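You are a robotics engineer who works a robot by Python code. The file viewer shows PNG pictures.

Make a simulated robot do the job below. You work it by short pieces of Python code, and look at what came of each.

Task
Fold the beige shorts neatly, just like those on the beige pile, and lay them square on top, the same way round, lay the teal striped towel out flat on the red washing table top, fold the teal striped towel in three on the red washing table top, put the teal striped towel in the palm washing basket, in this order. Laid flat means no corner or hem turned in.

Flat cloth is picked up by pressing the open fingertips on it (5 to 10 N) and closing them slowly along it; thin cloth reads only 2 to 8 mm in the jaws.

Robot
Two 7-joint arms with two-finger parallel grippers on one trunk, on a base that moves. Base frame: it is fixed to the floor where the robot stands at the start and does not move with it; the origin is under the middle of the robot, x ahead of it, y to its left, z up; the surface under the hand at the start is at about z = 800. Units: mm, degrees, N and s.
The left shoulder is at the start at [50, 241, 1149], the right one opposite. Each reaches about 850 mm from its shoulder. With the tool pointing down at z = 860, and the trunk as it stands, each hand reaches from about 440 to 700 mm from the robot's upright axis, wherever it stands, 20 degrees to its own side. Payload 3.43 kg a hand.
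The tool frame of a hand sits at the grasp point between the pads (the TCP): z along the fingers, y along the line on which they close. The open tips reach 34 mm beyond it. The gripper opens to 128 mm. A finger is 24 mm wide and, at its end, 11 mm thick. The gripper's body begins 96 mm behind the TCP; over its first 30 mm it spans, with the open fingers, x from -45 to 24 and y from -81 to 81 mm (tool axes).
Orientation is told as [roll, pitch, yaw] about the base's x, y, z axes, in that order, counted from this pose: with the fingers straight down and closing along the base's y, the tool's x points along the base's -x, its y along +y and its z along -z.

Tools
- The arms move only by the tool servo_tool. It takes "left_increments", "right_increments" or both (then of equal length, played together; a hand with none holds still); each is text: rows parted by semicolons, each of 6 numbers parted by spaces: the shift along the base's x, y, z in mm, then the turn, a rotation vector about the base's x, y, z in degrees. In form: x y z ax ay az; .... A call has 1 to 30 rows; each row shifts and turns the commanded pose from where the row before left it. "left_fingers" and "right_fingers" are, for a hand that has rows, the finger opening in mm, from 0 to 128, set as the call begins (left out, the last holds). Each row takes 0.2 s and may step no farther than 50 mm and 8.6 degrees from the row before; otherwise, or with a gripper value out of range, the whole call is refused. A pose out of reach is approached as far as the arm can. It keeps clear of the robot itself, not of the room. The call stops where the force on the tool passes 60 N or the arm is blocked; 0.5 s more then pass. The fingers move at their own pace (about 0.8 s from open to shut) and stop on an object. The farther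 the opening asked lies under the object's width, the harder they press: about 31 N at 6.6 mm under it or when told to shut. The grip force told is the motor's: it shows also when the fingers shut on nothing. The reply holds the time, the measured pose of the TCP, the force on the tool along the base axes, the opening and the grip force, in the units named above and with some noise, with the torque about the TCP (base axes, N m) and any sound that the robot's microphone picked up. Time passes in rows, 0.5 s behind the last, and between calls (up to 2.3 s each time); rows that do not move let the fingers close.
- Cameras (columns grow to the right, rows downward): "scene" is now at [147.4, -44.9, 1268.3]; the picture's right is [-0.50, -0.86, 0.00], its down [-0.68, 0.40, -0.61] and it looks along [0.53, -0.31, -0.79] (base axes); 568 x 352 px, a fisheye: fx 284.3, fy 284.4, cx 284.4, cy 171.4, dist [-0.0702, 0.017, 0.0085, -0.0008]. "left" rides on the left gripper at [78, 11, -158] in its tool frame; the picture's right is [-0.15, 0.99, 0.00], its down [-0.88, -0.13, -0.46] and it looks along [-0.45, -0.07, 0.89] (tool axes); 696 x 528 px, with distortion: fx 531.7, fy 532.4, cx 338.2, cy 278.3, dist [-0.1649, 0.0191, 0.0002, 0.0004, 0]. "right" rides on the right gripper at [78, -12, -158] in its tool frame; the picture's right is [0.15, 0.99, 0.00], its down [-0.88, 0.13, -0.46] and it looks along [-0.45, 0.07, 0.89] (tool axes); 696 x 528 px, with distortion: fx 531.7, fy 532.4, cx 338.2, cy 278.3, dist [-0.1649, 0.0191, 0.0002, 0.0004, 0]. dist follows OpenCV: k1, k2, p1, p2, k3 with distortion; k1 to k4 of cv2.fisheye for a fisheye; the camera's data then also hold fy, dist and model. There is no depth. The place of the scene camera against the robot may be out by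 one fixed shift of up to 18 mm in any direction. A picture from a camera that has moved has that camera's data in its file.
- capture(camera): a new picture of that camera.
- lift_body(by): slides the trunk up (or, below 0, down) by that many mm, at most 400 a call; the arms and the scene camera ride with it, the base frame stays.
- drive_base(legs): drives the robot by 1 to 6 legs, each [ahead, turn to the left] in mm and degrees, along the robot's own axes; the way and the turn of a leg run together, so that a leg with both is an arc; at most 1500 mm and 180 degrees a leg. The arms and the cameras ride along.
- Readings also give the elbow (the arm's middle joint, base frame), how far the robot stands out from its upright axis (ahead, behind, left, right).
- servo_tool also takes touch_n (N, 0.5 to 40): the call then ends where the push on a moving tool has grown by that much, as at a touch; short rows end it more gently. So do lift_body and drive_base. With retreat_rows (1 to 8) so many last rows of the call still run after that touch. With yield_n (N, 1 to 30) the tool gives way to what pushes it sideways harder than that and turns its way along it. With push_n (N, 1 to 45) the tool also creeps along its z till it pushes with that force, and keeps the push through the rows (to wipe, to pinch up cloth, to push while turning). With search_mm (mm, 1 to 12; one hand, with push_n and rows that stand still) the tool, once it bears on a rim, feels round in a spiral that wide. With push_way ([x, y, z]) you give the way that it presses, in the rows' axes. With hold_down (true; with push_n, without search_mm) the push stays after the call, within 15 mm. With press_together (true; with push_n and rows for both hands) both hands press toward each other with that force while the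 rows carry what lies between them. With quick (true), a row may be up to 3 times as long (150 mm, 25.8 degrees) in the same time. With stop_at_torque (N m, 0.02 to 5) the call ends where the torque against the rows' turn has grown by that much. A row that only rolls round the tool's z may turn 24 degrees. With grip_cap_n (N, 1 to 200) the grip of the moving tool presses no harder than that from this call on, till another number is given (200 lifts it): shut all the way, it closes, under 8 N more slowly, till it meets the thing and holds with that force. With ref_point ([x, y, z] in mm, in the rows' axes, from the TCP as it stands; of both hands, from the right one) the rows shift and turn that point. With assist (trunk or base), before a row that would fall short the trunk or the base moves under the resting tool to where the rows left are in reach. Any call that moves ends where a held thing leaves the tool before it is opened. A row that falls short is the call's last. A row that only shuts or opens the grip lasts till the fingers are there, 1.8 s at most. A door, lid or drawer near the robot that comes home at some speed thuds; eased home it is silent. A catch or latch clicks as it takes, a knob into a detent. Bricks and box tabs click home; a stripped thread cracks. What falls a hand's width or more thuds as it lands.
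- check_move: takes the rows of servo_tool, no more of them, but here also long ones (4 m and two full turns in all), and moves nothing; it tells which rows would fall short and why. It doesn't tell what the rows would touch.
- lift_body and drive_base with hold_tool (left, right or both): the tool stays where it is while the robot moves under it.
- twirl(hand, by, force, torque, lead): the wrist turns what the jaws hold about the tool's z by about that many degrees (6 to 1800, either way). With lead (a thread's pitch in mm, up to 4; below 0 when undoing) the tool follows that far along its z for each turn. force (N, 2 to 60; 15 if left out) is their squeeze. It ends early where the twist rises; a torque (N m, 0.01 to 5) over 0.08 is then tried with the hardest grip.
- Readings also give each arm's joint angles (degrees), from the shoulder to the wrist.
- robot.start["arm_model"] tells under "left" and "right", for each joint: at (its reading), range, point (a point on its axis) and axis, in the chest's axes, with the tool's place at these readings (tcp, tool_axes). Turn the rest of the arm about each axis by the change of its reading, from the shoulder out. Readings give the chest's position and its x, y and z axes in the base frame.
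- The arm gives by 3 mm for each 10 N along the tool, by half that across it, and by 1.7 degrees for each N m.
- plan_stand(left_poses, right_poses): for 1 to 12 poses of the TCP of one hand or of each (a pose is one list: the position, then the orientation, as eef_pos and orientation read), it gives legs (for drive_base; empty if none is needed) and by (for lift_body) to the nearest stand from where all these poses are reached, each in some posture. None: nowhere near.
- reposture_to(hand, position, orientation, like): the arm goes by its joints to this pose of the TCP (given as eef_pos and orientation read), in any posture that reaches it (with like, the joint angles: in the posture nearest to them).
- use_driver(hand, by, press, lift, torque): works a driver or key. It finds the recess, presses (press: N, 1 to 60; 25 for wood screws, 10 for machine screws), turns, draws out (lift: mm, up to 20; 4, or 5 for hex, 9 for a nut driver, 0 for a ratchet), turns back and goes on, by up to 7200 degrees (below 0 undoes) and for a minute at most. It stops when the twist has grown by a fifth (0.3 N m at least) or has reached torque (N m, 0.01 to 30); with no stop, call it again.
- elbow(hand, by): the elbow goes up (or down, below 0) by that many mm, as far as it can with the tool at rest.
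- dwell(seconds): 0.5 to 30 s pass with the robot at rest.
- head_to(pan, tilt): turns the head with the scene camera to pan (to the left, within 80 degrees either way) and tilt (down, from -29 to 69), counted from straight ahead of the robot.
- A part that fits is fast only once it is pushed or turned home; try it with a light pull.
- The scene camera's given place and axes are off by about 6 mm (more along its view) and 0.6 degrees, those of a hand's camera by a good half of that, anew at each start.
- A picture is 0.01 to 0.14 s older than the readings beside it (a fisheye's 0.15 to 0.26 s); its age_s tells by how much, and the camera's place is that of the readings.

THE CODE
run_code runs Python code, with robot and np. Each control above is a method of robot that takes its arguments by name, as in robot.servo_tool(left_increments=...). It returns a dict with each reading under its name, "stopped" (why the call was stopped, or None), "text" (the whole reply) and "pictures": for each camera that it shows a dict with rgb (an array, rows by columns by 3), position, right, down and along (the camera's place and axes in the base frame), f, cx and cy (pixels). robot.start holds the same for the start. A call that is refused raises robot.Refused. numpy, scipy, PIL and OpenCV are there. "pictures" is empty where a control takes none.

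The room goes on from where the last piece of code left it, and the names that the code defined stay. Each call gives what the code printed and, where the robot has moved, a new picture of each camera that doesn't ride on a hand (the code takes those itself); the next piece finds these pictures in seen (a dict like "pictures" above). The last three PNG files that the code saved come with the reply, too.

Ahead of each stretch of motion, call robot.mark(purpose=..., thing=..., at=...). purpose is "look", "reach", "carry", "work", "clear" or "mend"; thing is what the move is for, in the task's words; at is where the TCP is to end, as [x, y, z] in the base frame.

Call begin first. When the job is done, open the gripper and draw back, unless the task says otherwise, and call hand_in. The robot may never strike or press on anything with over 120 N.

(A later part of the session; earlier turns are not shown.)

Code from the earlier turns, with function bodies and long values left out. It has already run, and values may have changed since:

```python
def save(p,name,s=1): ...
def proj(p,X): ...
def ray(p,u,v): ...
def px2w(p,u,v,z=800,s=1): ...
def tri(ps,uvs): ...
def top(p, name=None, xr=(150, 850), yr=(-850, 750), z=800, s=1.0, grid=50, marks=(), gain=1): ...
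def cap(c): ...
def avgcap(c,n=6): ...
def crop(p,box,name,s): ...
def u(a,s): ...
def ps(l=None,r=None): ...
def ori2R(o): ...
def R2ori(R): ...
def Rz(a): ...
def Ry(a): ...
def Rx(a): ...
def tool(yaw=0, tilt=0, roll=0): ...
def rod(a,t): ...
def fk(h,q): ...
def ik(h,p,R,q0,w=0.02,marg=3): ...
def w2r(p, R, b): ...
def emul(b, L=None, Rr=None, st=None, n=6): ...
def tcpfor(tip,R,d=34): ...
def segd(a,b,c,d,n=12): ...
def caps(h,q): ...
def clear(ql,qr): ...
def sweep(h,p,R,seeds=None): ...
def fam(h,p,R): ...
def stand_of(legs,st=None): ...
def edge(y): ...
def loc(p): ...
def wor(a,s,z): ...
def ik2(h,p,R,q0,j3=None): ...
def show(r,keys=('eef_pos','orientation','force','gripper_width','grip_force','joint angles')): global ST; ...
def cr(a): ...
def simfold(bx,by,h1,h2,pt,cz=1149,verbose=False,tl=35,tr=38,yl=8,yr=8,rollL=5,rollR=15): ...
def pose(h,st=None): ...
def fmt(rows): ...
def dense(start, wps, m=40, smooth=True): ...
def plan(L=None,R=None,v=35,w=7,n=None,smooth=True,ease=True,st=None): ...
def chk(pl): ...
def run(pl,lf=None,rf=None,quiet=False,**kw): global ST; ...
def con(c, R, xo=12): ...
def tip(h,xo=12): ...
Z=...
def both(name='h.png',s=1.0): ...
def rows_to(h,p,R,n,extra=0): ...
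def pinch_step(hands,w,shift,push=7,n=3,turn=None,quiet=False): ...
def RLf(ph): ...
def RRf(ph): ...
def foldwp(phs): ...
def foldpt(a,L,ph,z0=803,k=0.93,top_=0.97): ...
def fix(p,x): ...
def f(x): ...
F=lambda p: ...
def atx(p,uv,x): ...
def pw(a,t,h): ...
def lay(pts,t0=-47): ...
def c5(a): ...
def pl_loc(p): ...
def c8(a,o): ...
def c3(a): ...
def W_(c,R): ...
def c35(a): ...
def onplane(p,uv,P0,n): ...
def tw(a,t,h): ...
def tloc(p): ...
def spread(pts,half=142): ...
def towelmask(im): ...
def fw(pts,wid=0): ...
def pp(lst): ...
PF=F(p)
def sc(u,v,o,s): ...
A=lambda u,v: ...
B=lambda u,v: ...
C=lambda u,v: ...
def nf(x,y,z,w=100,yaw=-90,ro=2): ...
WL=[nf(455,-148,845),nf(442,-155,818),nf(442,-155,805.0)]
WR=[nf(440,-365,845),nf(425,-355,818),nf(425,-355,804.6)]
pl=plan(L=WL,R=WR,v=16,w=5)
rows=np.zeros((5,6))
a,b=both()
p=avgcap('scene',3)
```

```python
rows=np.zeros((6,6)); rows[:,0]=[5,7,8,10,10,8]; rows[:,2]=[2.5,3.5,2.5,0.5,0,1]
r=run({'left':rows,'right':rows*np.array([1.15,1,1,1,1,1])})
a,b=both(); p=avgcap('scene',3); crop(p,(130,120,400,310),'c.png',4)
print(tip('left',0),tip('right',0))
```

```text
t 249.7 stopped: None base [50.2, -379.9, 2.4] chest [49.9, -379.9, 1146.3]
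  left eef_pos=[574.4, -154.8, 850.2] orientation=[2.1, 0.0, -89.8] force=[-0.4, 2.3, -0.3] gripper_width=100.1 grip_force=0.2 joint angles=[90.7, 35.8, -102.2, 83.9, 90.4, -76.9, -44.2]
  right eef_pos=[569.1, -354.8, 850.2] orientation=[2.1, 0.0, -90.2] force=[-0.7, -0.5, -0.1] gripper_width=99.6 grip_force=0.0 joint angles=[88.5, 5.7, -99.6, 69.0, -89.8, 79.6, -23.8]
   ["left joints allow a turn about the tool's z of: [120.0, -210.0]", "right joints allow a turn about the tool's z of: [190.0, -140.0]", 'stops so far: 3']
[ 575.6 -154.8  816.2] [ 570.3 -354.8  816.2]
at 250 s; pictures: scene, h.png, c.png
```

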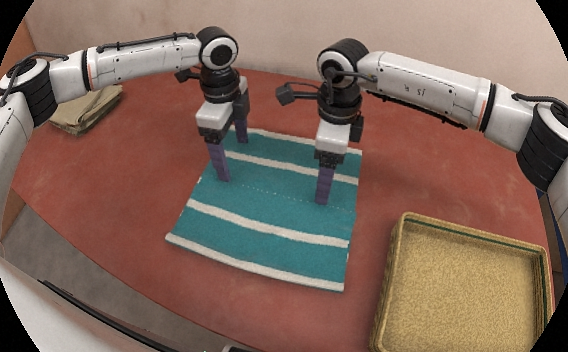

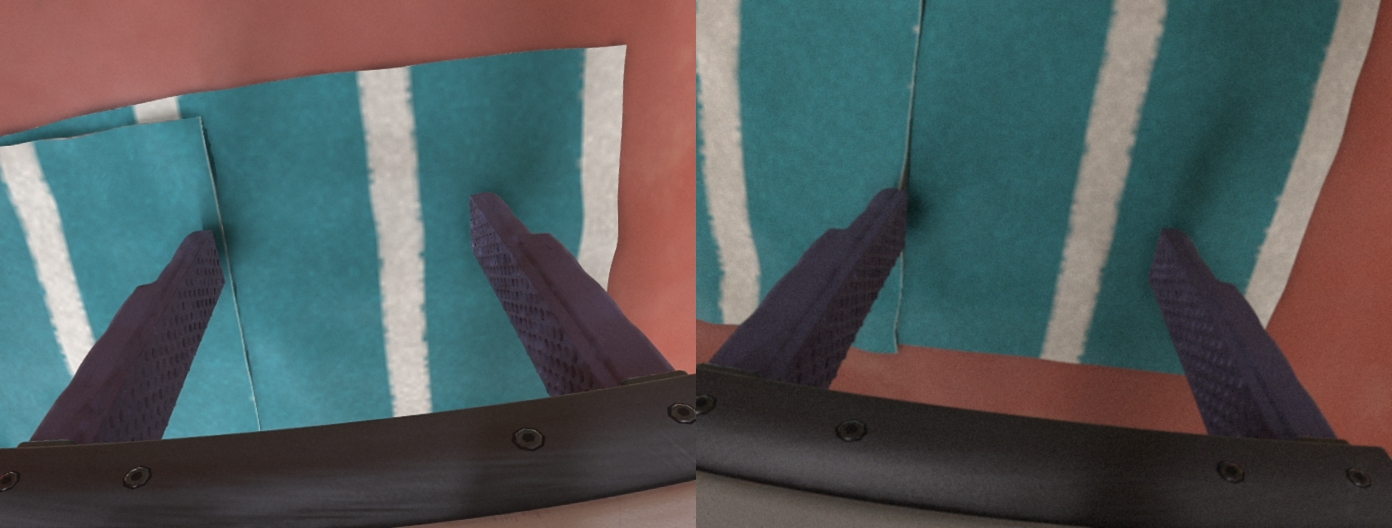

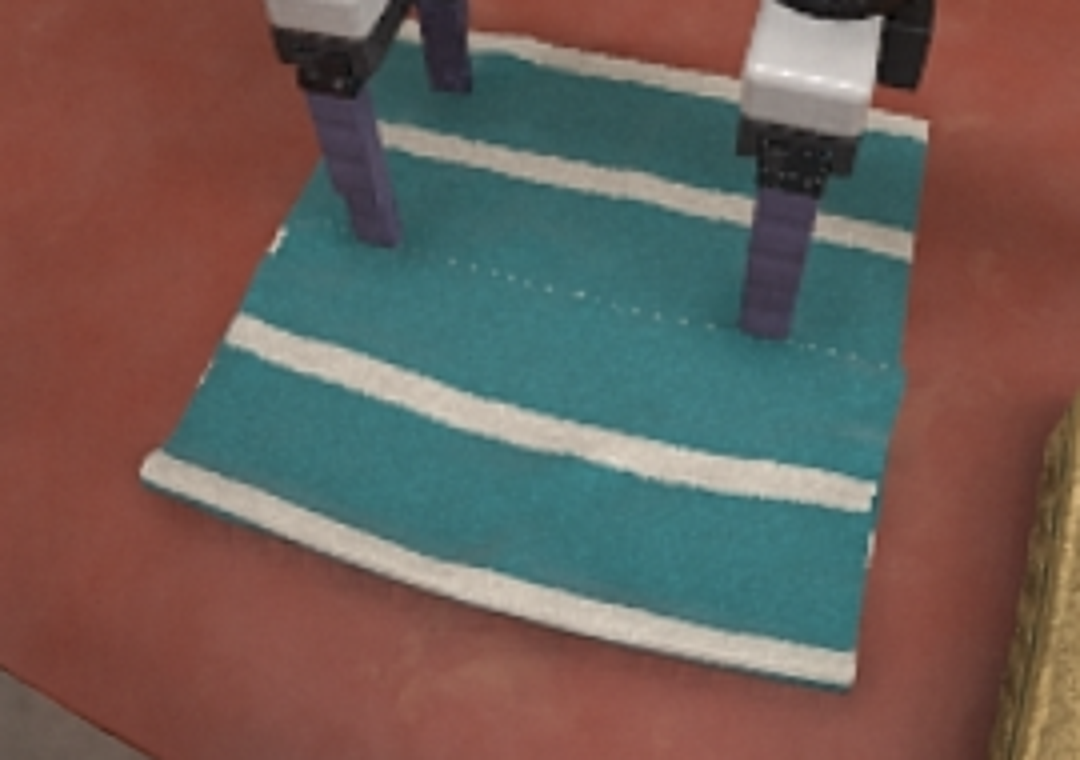

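```python
a=avgcap('left',4); b=avgcap('right',4); p=avgcap('scene',5); PF=F(p)
top(a,'a.png',xr=(400,730),yr=(-280,-50),s=2.8,grid=25,z=802); top(b,'b.png',xr=(400,730),yr=(-470,-240),s=2.8,grid=25,gain=1.3,z=802)
top(PF,'t.png',xr=(280,760),yr=(-520,-20),s=1.9,z=802)
print('far L',px2w(a,626,45,801),'flap L',px2w(a,201,117,804),'flap R',px2w(b,896-696,353,804), 'R edge', px2w(b,1180-696,373,801))
```

```text
far L [698.8 -99.6 801. ] flap L [ 529.8 -105.2  804. ] flap R [ 516.3 -426.5  804. ] R edge [ 654.9 -424.6  801. ]
at 250 s; pictures: a.png, b.png, t.png
```

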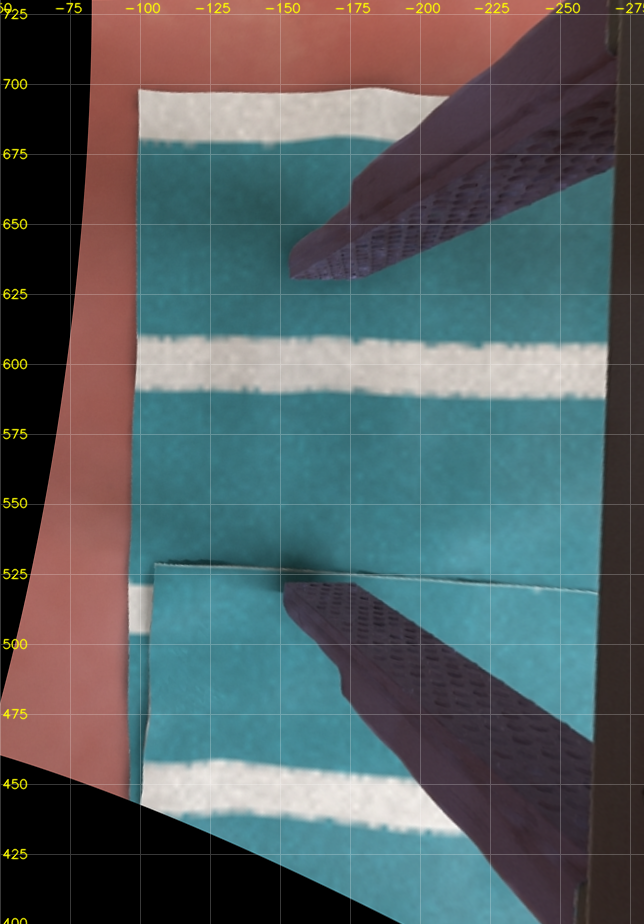

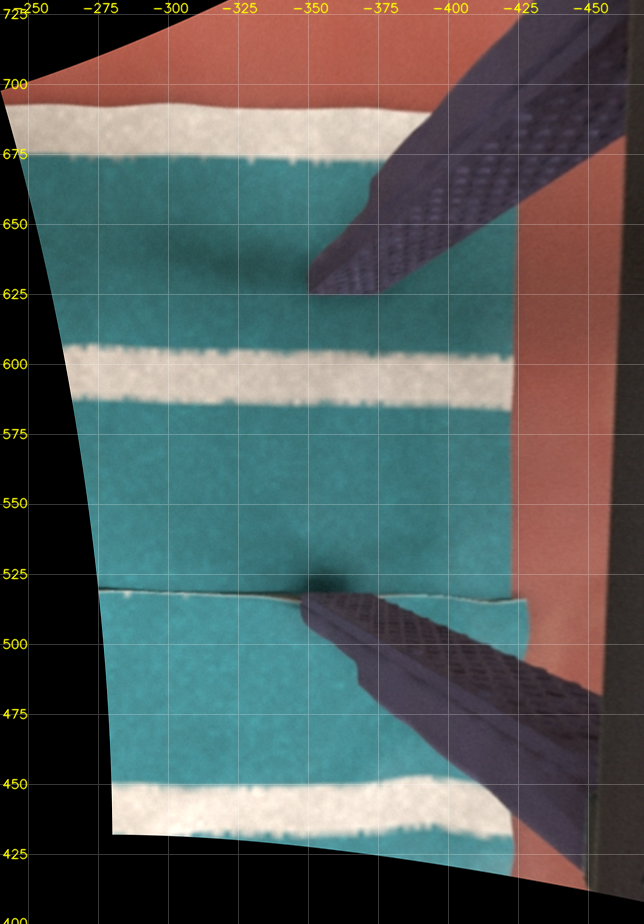

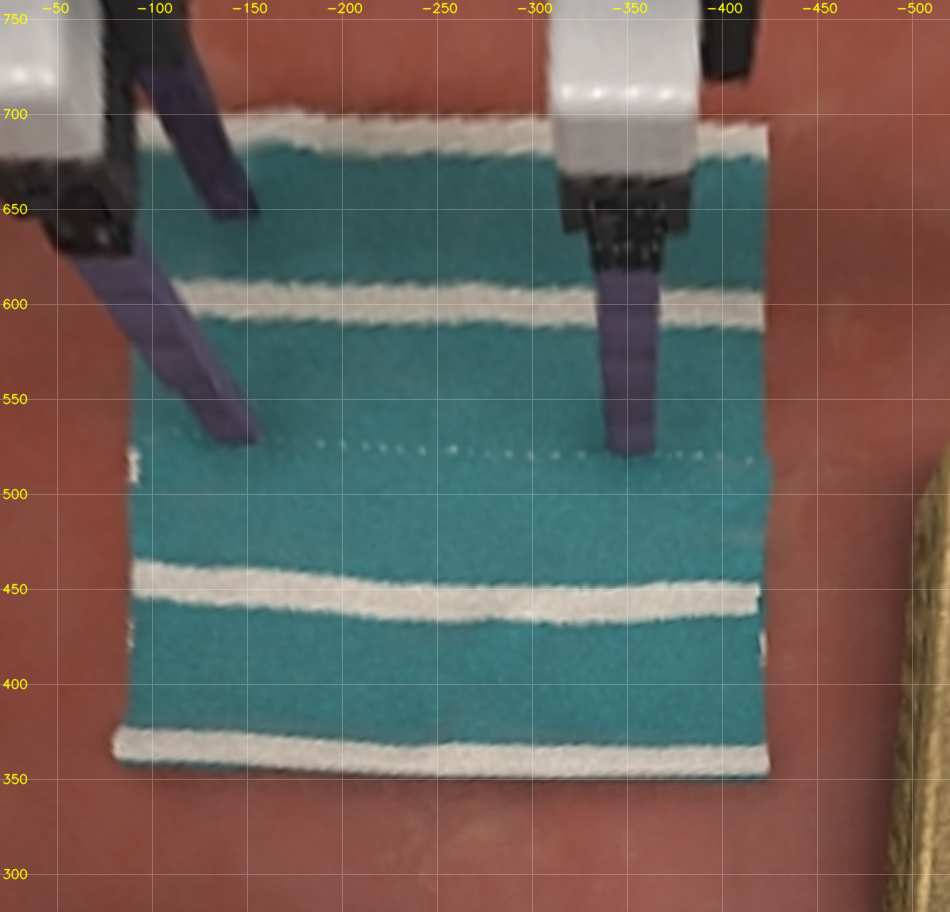

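```python
R=tool(-91.3,0,-2)
WL=[W_([630,-132,832],R),W_([678,-117,826],R),W_([681,-116,808],R)]
WR=[W_([625,-385,832],R),W_([670,-408,826],R),W_([673,-409,808],R)]
pl=plan(L=WL,R=WR,v=20,w=5)
robot.mark(purpose='reach',thing='teal striped towel',at=[677,-262,842])
if chk(pl):
    r=run(pl,lf=36,rf=36)
    a,b=both()
    top(a,'a.png',xr=(620,740),yr=(-170,-70),s=6,grid=10,z=802); top(b,'b.png',xr=(620,740),yr=(-460,-360),s=6,grid=10,gain=1.3,z=802)
print(tip('left',0),tip('right',0))
```

```text
check: 8 rows: every row is in reach
t 252.1 stopped: None base [50.2, -379.9, 2.4] chest [49.8, -379.8, 1146.0]
  left eef_pos=[681.9, -116.2, 841.8] orientation=[-1.8, -0.1, -91.3] force=[-0.6, 0.1, -0.2] gripper_width=36.4 grip_force=0.0 joint angles=[85.3, 11.5, -98.6, 24.8, 97.1, -83.6, -80.7]
  right eef_pos=[672.2, -409.9, 842.1] orientation=[-2.0, 0.2, -91.1] force=[-0.9, 0.1, 0.5] gripper_width=35.6 grip_force=0.1 joint angles=[83.4, -16.2, -95.6, 2.5, -85.6, 85.3, -67.7]
   ["left joints allow a turn about the tool's z of: [90.0, -250.0]", "right joints allow a turn about the tool's z of: [0.0, 0.0]", 'stops so far: 3']
[ 680.8 -116.2  807.8] [ 671.  -409.8  808.1]
at 252 s; pictures: scene, h.png, a.png, b.png
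```

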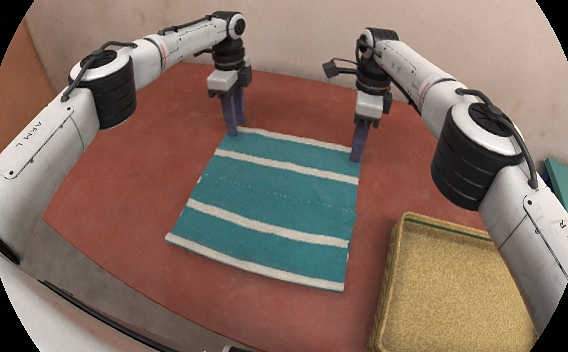

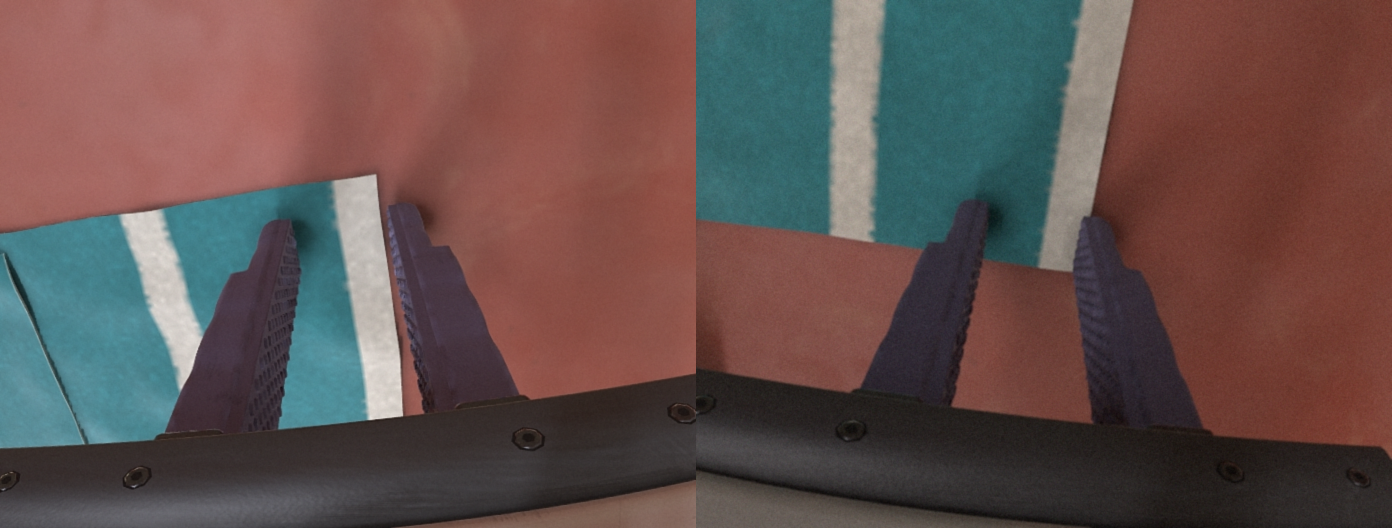

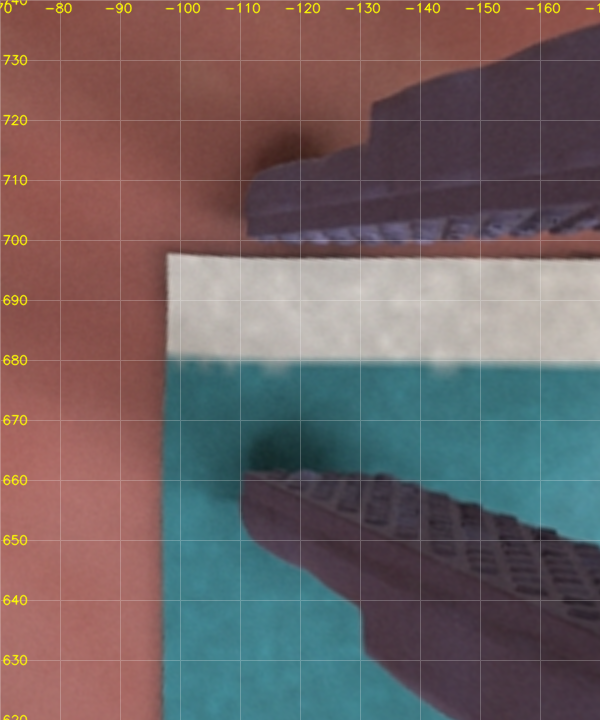

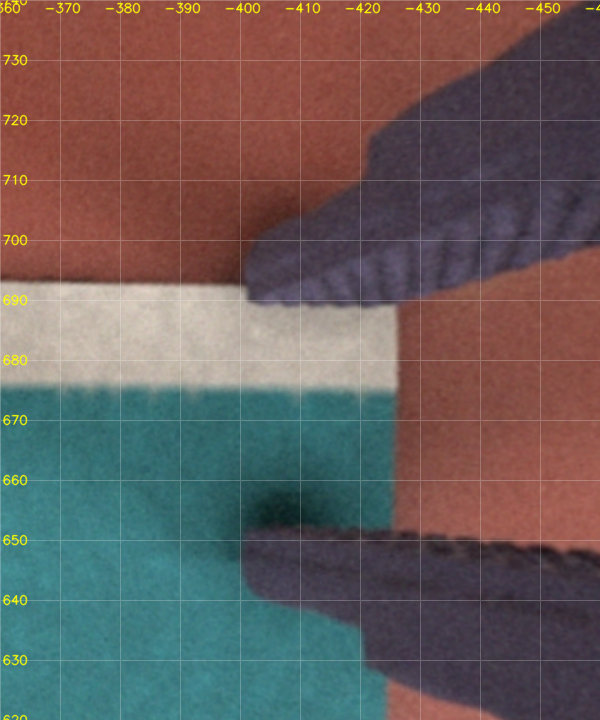

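```python
RL=tool(-91.3,0,-1.8); RR=tool(-91.3,-4.5,-1.2); print(RR[:,2])
pl=plan(L=[W_([680.3,-115,805],RL)],R=[W_([676,-407.5,805.5],RR)],v=6,w=3)
if chk(pl):
    r=run(pl,quiet=True)
    r=run({'left':Z(6),'right':Z(6)},push_n=6,push_way=[0,0,-1])
    print(tip('left',0),tip('right',0))
    r=pinch_step(['left','right'],19,-8,push=6,n=2)
    a,b=both(); print(tip('left',0),tip('right',0))
```

```text
[-0.01915739  0.07889683 -0.99669869]
check: 2 rows: every row is in reach
t 254.4 stopped: None base [50.2, -379.9, 2.4] chest [49.2, -380.0, 1146.6]
  left eef_pos=[681.1, -114.7, 834.4] orientation=[-1.8, 0.0, -91.2] force=[-0.3, 0.2, 6.1] gripper_width=36.1 grip_force=0.2 joint angles=[84.4, 11.3, -98.5, 24.0, 96.8, -82.9, -81.2]
  right eef_pos=[678.6, -408.7, 835.5] orientation=[-1.3, 4.3, -91.5] force=[0.9, 0.6, 4.9] gripper_width=35.6 grip_force=0.0 joint angles=[83.0, -8.7, -94.0, 14.6, -84.4, 81.9, -63.1]
   ["left joints allow a turn about the tool's z of: [90.0, -250.0]", "right joints allow a turn about the tool's z of: [240.0, -110.0]", 'stops so far: 3']
[ 680.  -114.7  800.4] [ 677.9 -406.1  801.6]
t 255.7 stopped: None base [50.2, -379.9, 2.4] chest [49.0, -380.0, 1146.6]
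  left eef_pos=[673.5, -115.3, 834.8] orientation=[-1.6, 0.2, -91.2] force=[-1.0, 1.0, 4.6] gripper_width=19.2 grip_force=0.1 joint angles=[85.0, 15.3, -98.6, 32.4, 96.1, -82.3, -76.7]
  right eef_pos=[670.1, -408.9, 835.7] orientation=[-1.4, 4.2, -91.5] force=[-1.3, 0.4, 5.1] gripper_width=18.7 grip_force=0.6 joint angles=[83.5, -2.8, -94.5, 27.1, -84.9, 81.2, -56.5]
   ["left joints allow a turn about the tool's z of: [90.0, -250.0]", "right joints allow a turn about the tool's z of: [230.0, -110.0]", 'stops so far: 3']
[ 672.6 -115.2  800.8] [ 669.3 -406.4  801.8]
at 256 s; pictures: scene, h.png
```

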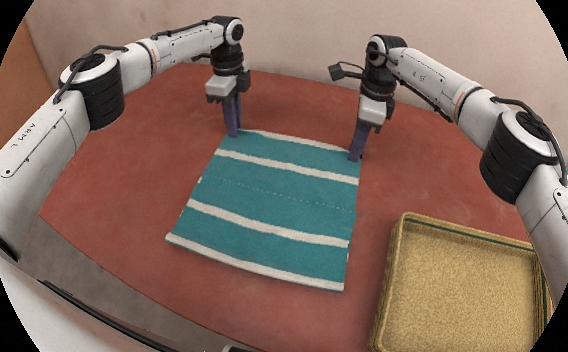

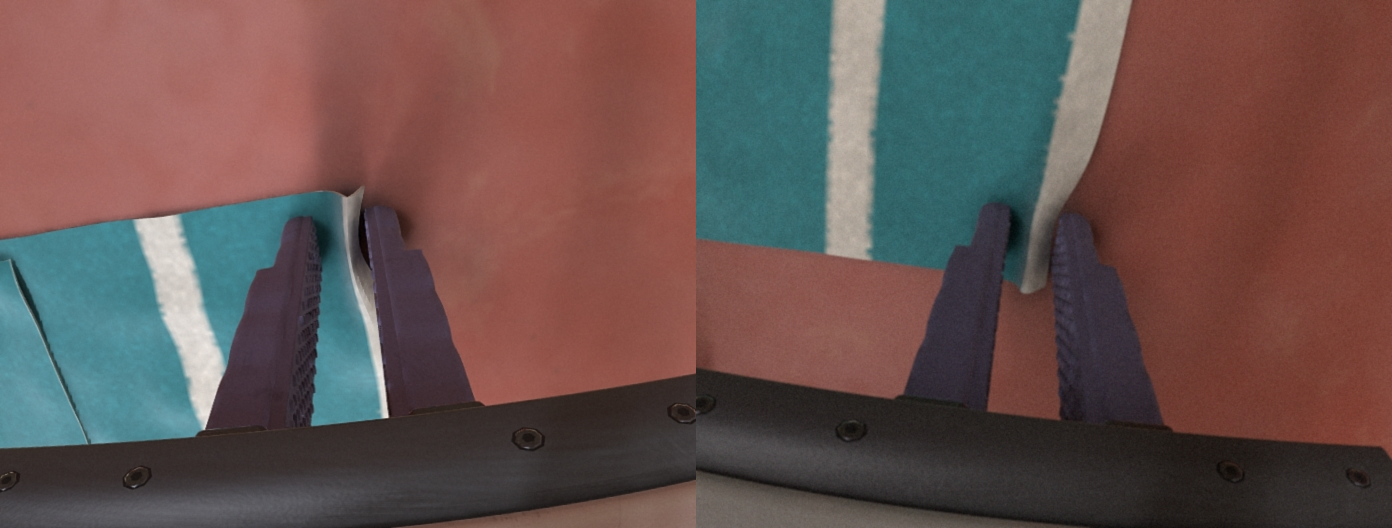

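```python
r=pinch_step(['left','right'],0,-8,push=6,n=3)
tL1=tip('left',0); tR1=tip('right',0); print(tL1,tR1)
a,b=both()
```

```text
t 256.9 stopped: None base [50.2, -379.9, 2.4] chest [48.7, -380.1, 1146.6]
  left eef_pos=[665.8, -115.0, 835.0] orientation=[-1.7, 0.1, -91.3] force=[1.9, -0.8, 5.7] gripper_width=2.9 grip_force=9.2 joint angles=[85.3, 18.1, -98.6, 38.1, 95.6, -82.0, -74.0]
  right eef_pos=[662.7, -408.5, 835.9] orientation=[-1.0, 4.2, -91.5] force=[0.3, -0.8, 7.4] gripper_width=3.9 grip_force=9.0 joint angles=[83.8, 0.4, -94.9, 34.4, -85.4, 80.4, -52.4]
   ["left joints allow a turn about the tool's z of: [90.0, -240.0]", "right joints allow a turn about the tool's z of: [220.0, -120.0]", 'stops so far: 3']
[ 664.8 -114.9  801. ] [ 662.2 -406.   802. ]
at 257 s; pictures: scene, h.png
```

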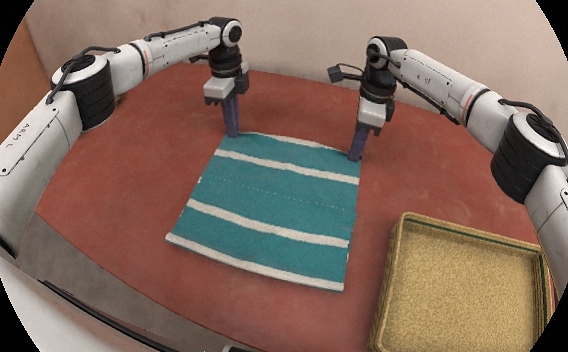

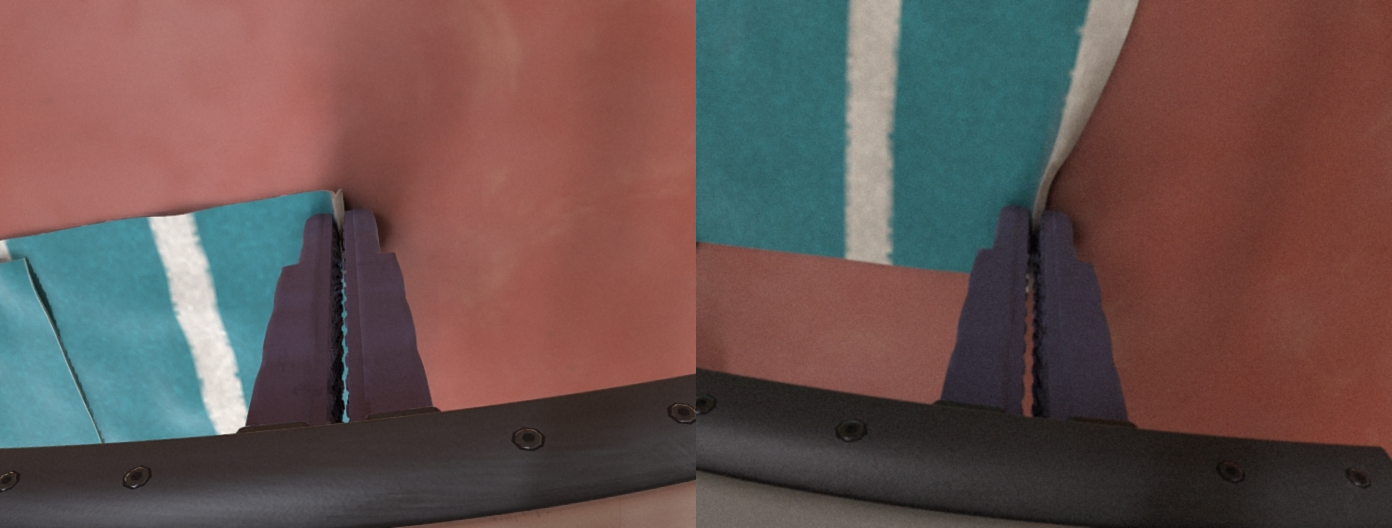

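```python
def fw2(pts):
    WL=[];WR=[]
    for d,h,ro,tl in pts:
        WL.append(W_(tL1+[d,0.02*-d,h],tool(-91.3,0,ro))); WR.append(W_(tR1+[d,0.02*-d,h],tool(-91.3,tl,ro)))
    return WL,WR
WL,WR=fw2([(-10,24,0,-4),(-42,68,6,-2),(-76,100,12,0)])
pl=plan(L=WL,R=WR,v=18,w=5)
robot.mark(purpose='work',thing='teal striped towel',at=[380,-258,850])
if chk(pl):
    r=run(pl)
    a,b=both(); p=avgcap('scene',3); crop(p,(100,60,450,320),'c.png',3)
    print(tip('left',0),tip('right',0))
b2=stand_of([[-110,0]]); print(b2)
for ro in (30,38,45):
    WL,WR=fw2([(-186,100,12,0),(-225,55,ro-10,0),(-262,20,ro,0)])
    print(ro,emul((b2[0],b2[1],b2[2],1147),WL,WR))
```

```text
check: 9 rows: every row is in reach
t 259.2 stopped: None base [50.2, -379.9, 2.4] chest [49.8, -379.8, 1146.7]
  left eef_pos=[581.8, -112.9, 930.9] orientation=[11.9, 0.0, -91.2] force=[0.9, 3.1, -0.2] gripper_width=2.9 grip_force=8.6 joint angles=[97.9, 46.5, -98.2, 94.1, 86.9, -78.6, -45.6]
  right eef_pos=[579.6, -404.9, 931.4] orientation=[11.8, 0.2, -91.2] force=[-0.5, 0.1, -0.5] gripper_width=2.9 grip_force=5.1 joint angles=[97.2, 17.6, -96.9, 86.3, -94.1, 82.0, -17.1]
   ["left joints allow a turn about the tool's z of: [120.0, -210.0]", "right joints allow a turn about the tool's z of: [190.0, -150.0]", 'stops so far: 3']
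[ 588.8 -113.   897.6] [ 586.6 -404.9  898.1]
[ -59.7 -384.5    2.4]
30 every row is in reach
38 every row is in reach
45 every row is in reach
at 259 s; pictures: scene, h.png, c.png
```

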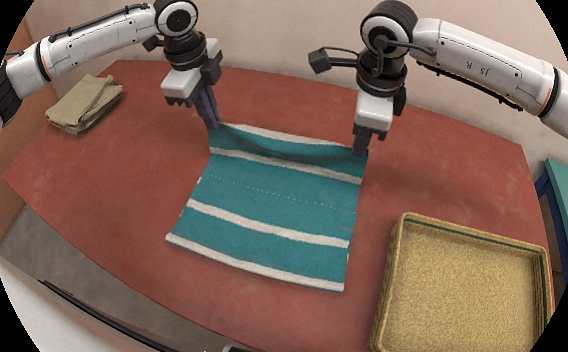

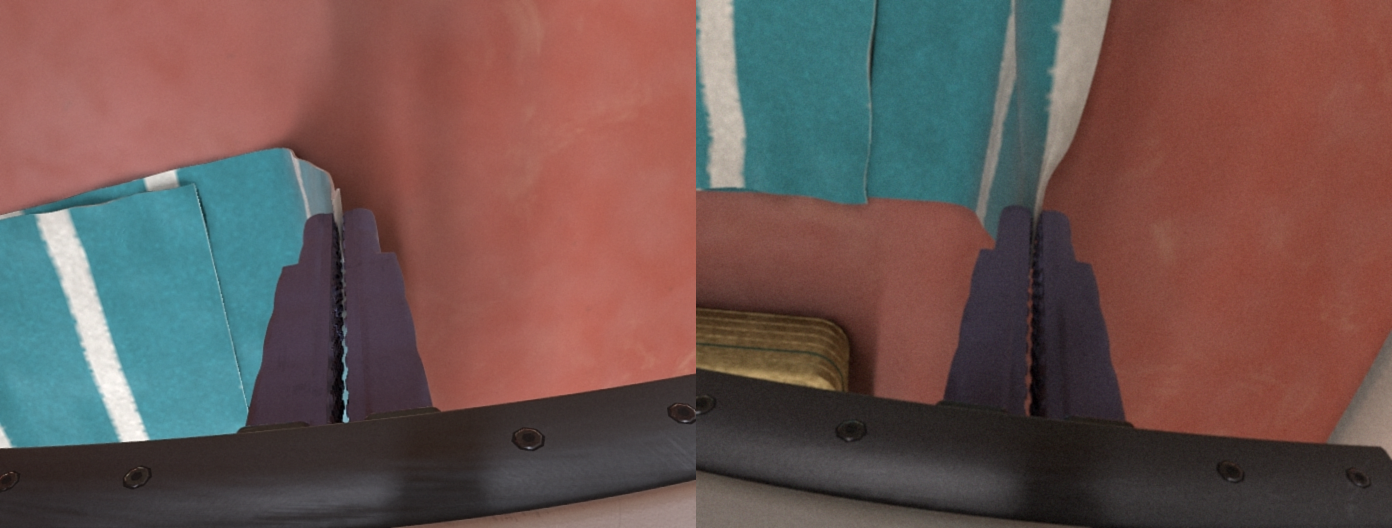

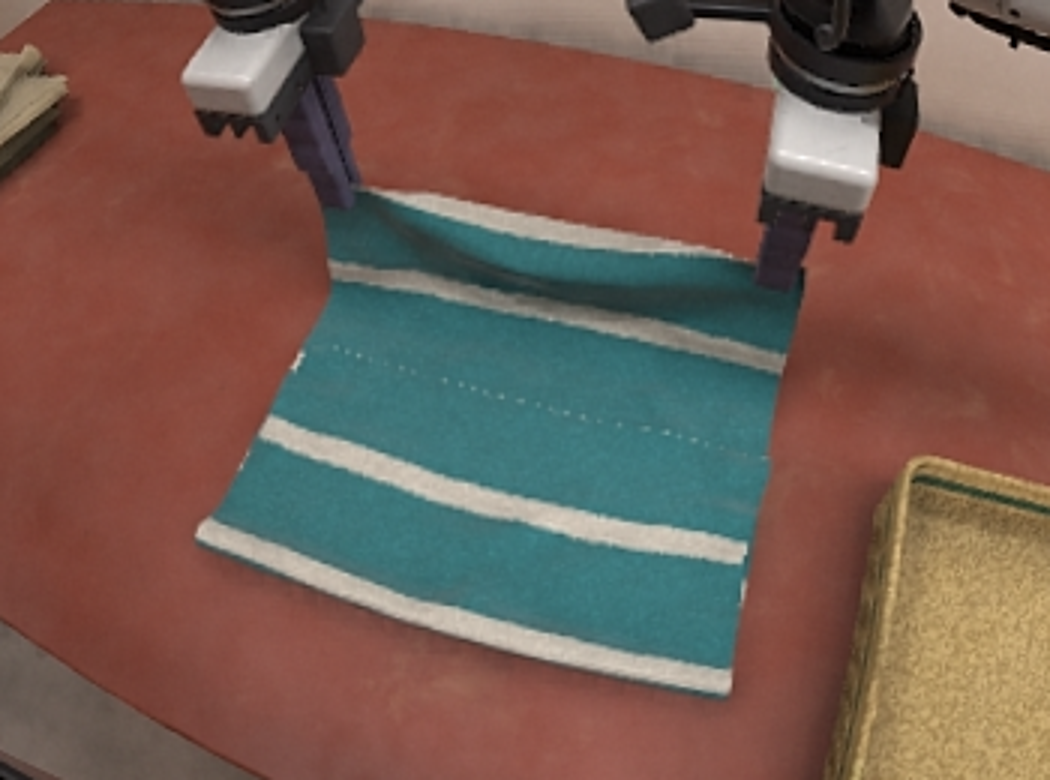

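```python
r=robot.drive_base(legs=[[-108,0]]); ST=r; show(r); print(tip('left',0),tip('right',0))
def fw3(pts):
    WL=[];WR=[]
    for x,z,ro in pts:
        R=tool(-91.8,0,ro)
        WL.append(W_([x+4,-109.5,z],R)); WR.append(W_([x-4,-401,z],R))
    return WL,WR
WL,WR=fw3([(450,872,30),(425,848,44),(410,830,52)])
pl=plan(L=WL,R=WR,v=18,w=6)
if chk(pl) and not r['stopped']:
    r=run(pl)
a,b=both(); p=avgcap('scene',3); crop(p,(100,60,450,320),'c.png',3)
top(F(p),'t.png',xr=(280,620),yr=(-520,-20),s=2,z=802)
print(tip('left',0),tip('right',0))
```

```text
t 260.8 stopped: None base [-58.2, -383.5, 2.5] chest [-59.5, -384.6, 1146.8]
  left eef_pos=[472.3, -117.4, 930.6] orientation=[11.7, 0.0, -91.2] force=[2.2, 1.8, 0.2] gripper_width=2.9 grip_force=9.5 joint angles=[97.8, 46.5, -98.2, 94.0, 87.0, -78.6, -45.7]
  right eef_pos=[470.4, -409.8, 931.3] orientation=[11.7, 0.2, -91.2] force=[-0.3, 0.8, -0.6] gripper_width=2.9 grip_force=5.9 joint angles=[97.1, 17.6, -96.9, 86.2, -94.0, 82.0, -17.2]
   ['stops so far: 3']
[ 479.2 -117.5  897.3] [ 477.3 -409.8  898. ]
check: 9 rows: every row is in reach
t 264.1 stopped: None base [-57.4, -382.5, 2.4] chest [-59.7, -384.6, 1146.8]
  left eef_pos=[387.0, -108.7, 850.9] orientation=[51.9, 0.0, -91.7] force=[0.1, 4.1, 3.4] gripper_width=2.9 grip_force=8.6 joint angles=[72.3, 70.8, -107.8, 135.0, 3.8, -59.7, 1.4]
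  right eef_pos=[379.2, -400.0, 850.8] orientation=[52.0, -0.2, -91.9] force=[-0.6, 0.8, 0.8] gripper_width=2.9 grip_force=5.6 joint angles=[88.7, 8.0, -120.4, 120.9, -150.4, 96.6, 39.0]
   ["left joints allow a turn about the tool's z of: [190.0, -180.0]", "right joints allow a turn about the tool's z of: [150.0, -120.0]", 'stops so far: 3']
[ 413.7 -109.5  829.9] [ 406.  -401.   829.9]
at 264 s; pictures: scene, h.png, c.png, t.png
```

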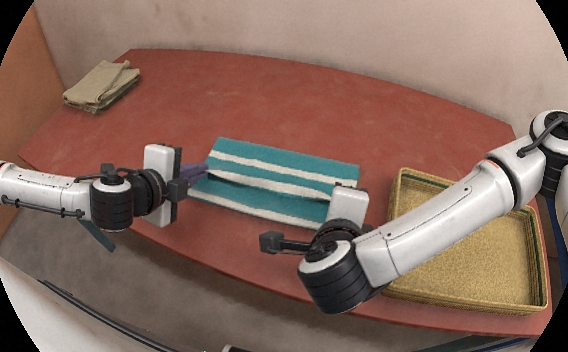

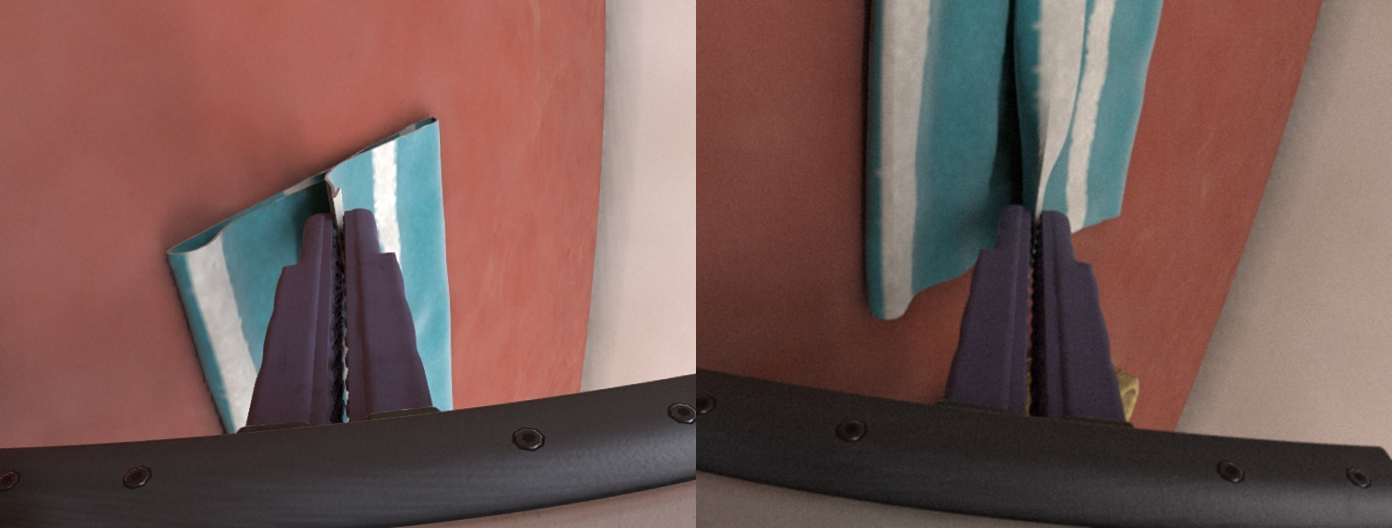

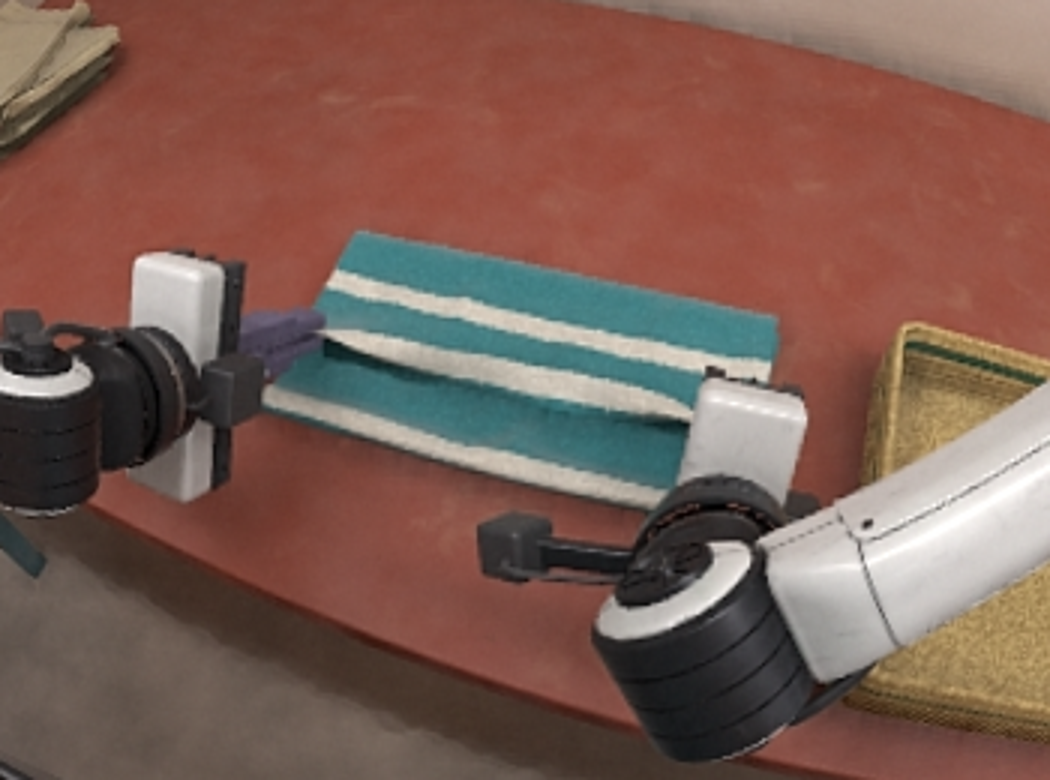

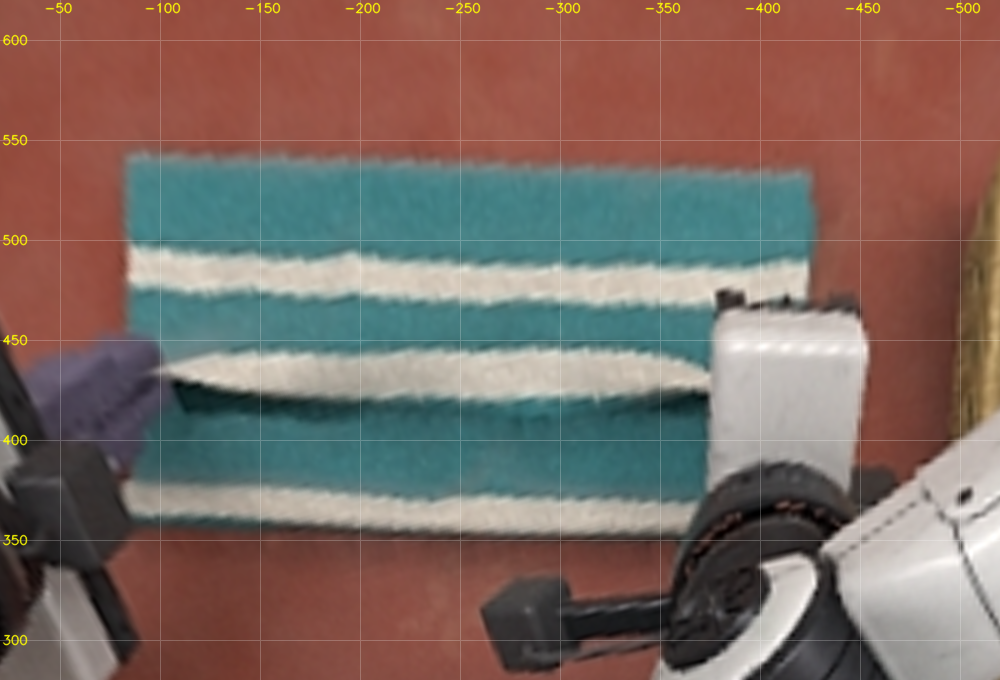

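```python
robot.mark(purpose='clear',thing='teal striped towel',at=[330,-255,905])
WL,WR=fw3([(404,829,52)])
pl=plan(L=WL,R=WR,v=6,w=6); r=run(pl,quiet=True)
WL,WR=fw3([(386,832,48),(366,836,42),(345,858,26)])
pl=plan(L=WL,R=WR,v=11,w=4)
pl={h:np.vstack([Z(3),v]) for h,v in pl.items()}
if chk(pl):
    r=run(pl,lf=13,rf=13)
a,b=both(); p=avgcap('scene',3); crop(p,(100,60,450,320),'c.png',3)
top(F(p),'t.png',xr=(280,620),yr=(-520,-20),s=2,z=802)
print(tip('left',0),tip('right',0))
```

```text
check: 12 rows: every row is in reach
t 269.0 stopped: None base [-57.4, -382.5, 2.4] chest [-59.8, -384.6, 1146.6]
  left eef_pos=[334.7, -108.0, 887.9] orientation=[26.2, -0.3, -91.8] force=[1.4, 2.8, 1.7] gripper_width=12.7 grip_force=0.1 joint angles=[91.1, 72.3, -102.6, 137.6, 57.4, -70.3, -22.5]
  right eef_pos=[326.1, -400.5, 888.4] orientation=[26.3, 0.2, -91.3] force=[-1.5, 0.6, 0.2] gripper_width=13.0 grip_force=0.0 joint angles=[93.3, 16.8, -102.4, 124.7, -118.3, 89.1, 24.4]
   ["left joints allow a turn about the tool's z of: [150.0, -200.0]", "right joints allow a turn about the tool's z of: [160.0, -210.0]", 'stops so far: 3']
[ 349.7 -108.6  857.4] [ 341.2 -400.7  857.9]
at 269 s; pictures: scene, h.png, c.png, t.png
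```

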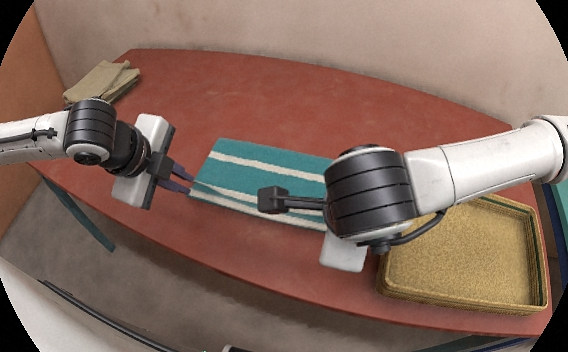

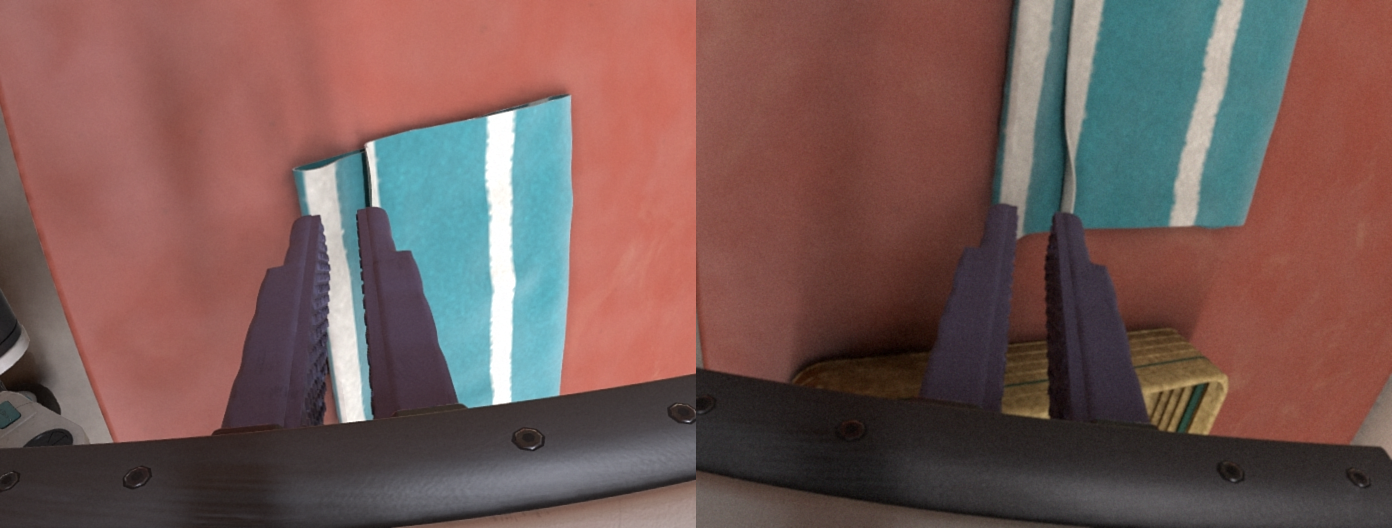

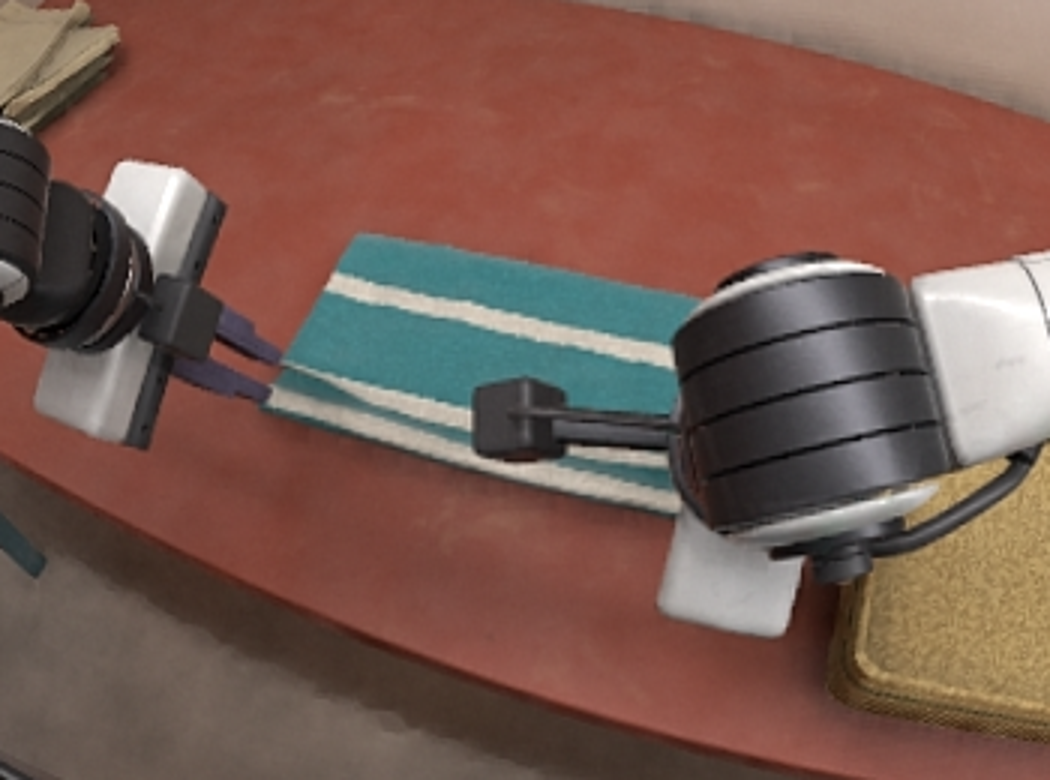

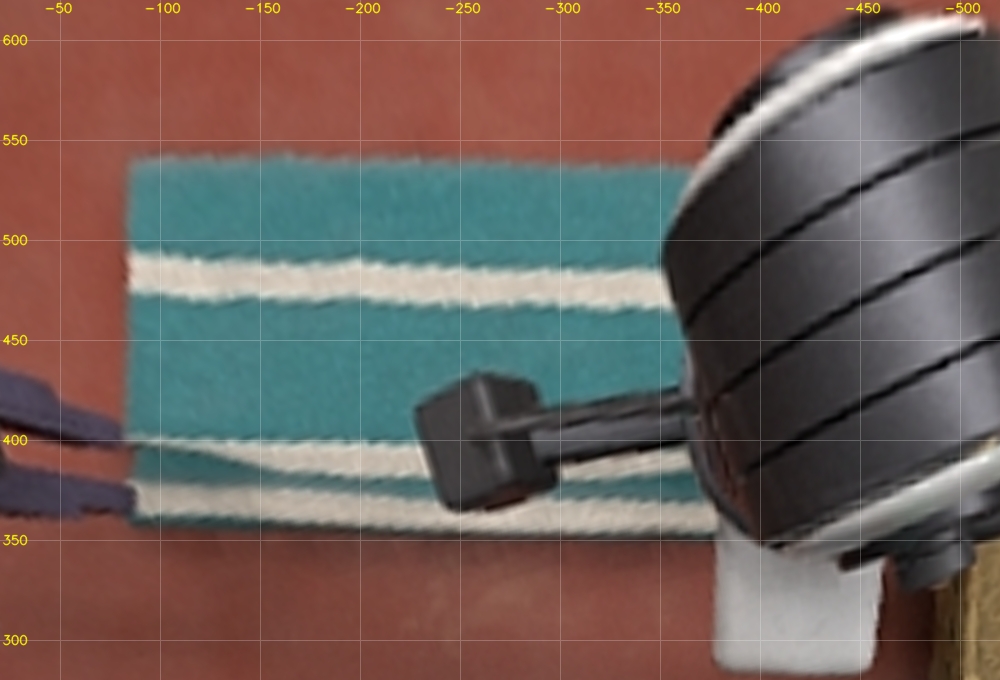

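```python
a=avgcap('left',5); b=avgcap('right',5); p=avgcap('scene',6); PF=F(p)
crop(a,(280,110,440,230),'a.png',7); crop(b,(280,90,440,250),'b.png',6); crop(p,(180,160,270,230),'c.png',11)
```

```text
at 269 s; pictures: a.png, b.png, c.png
```

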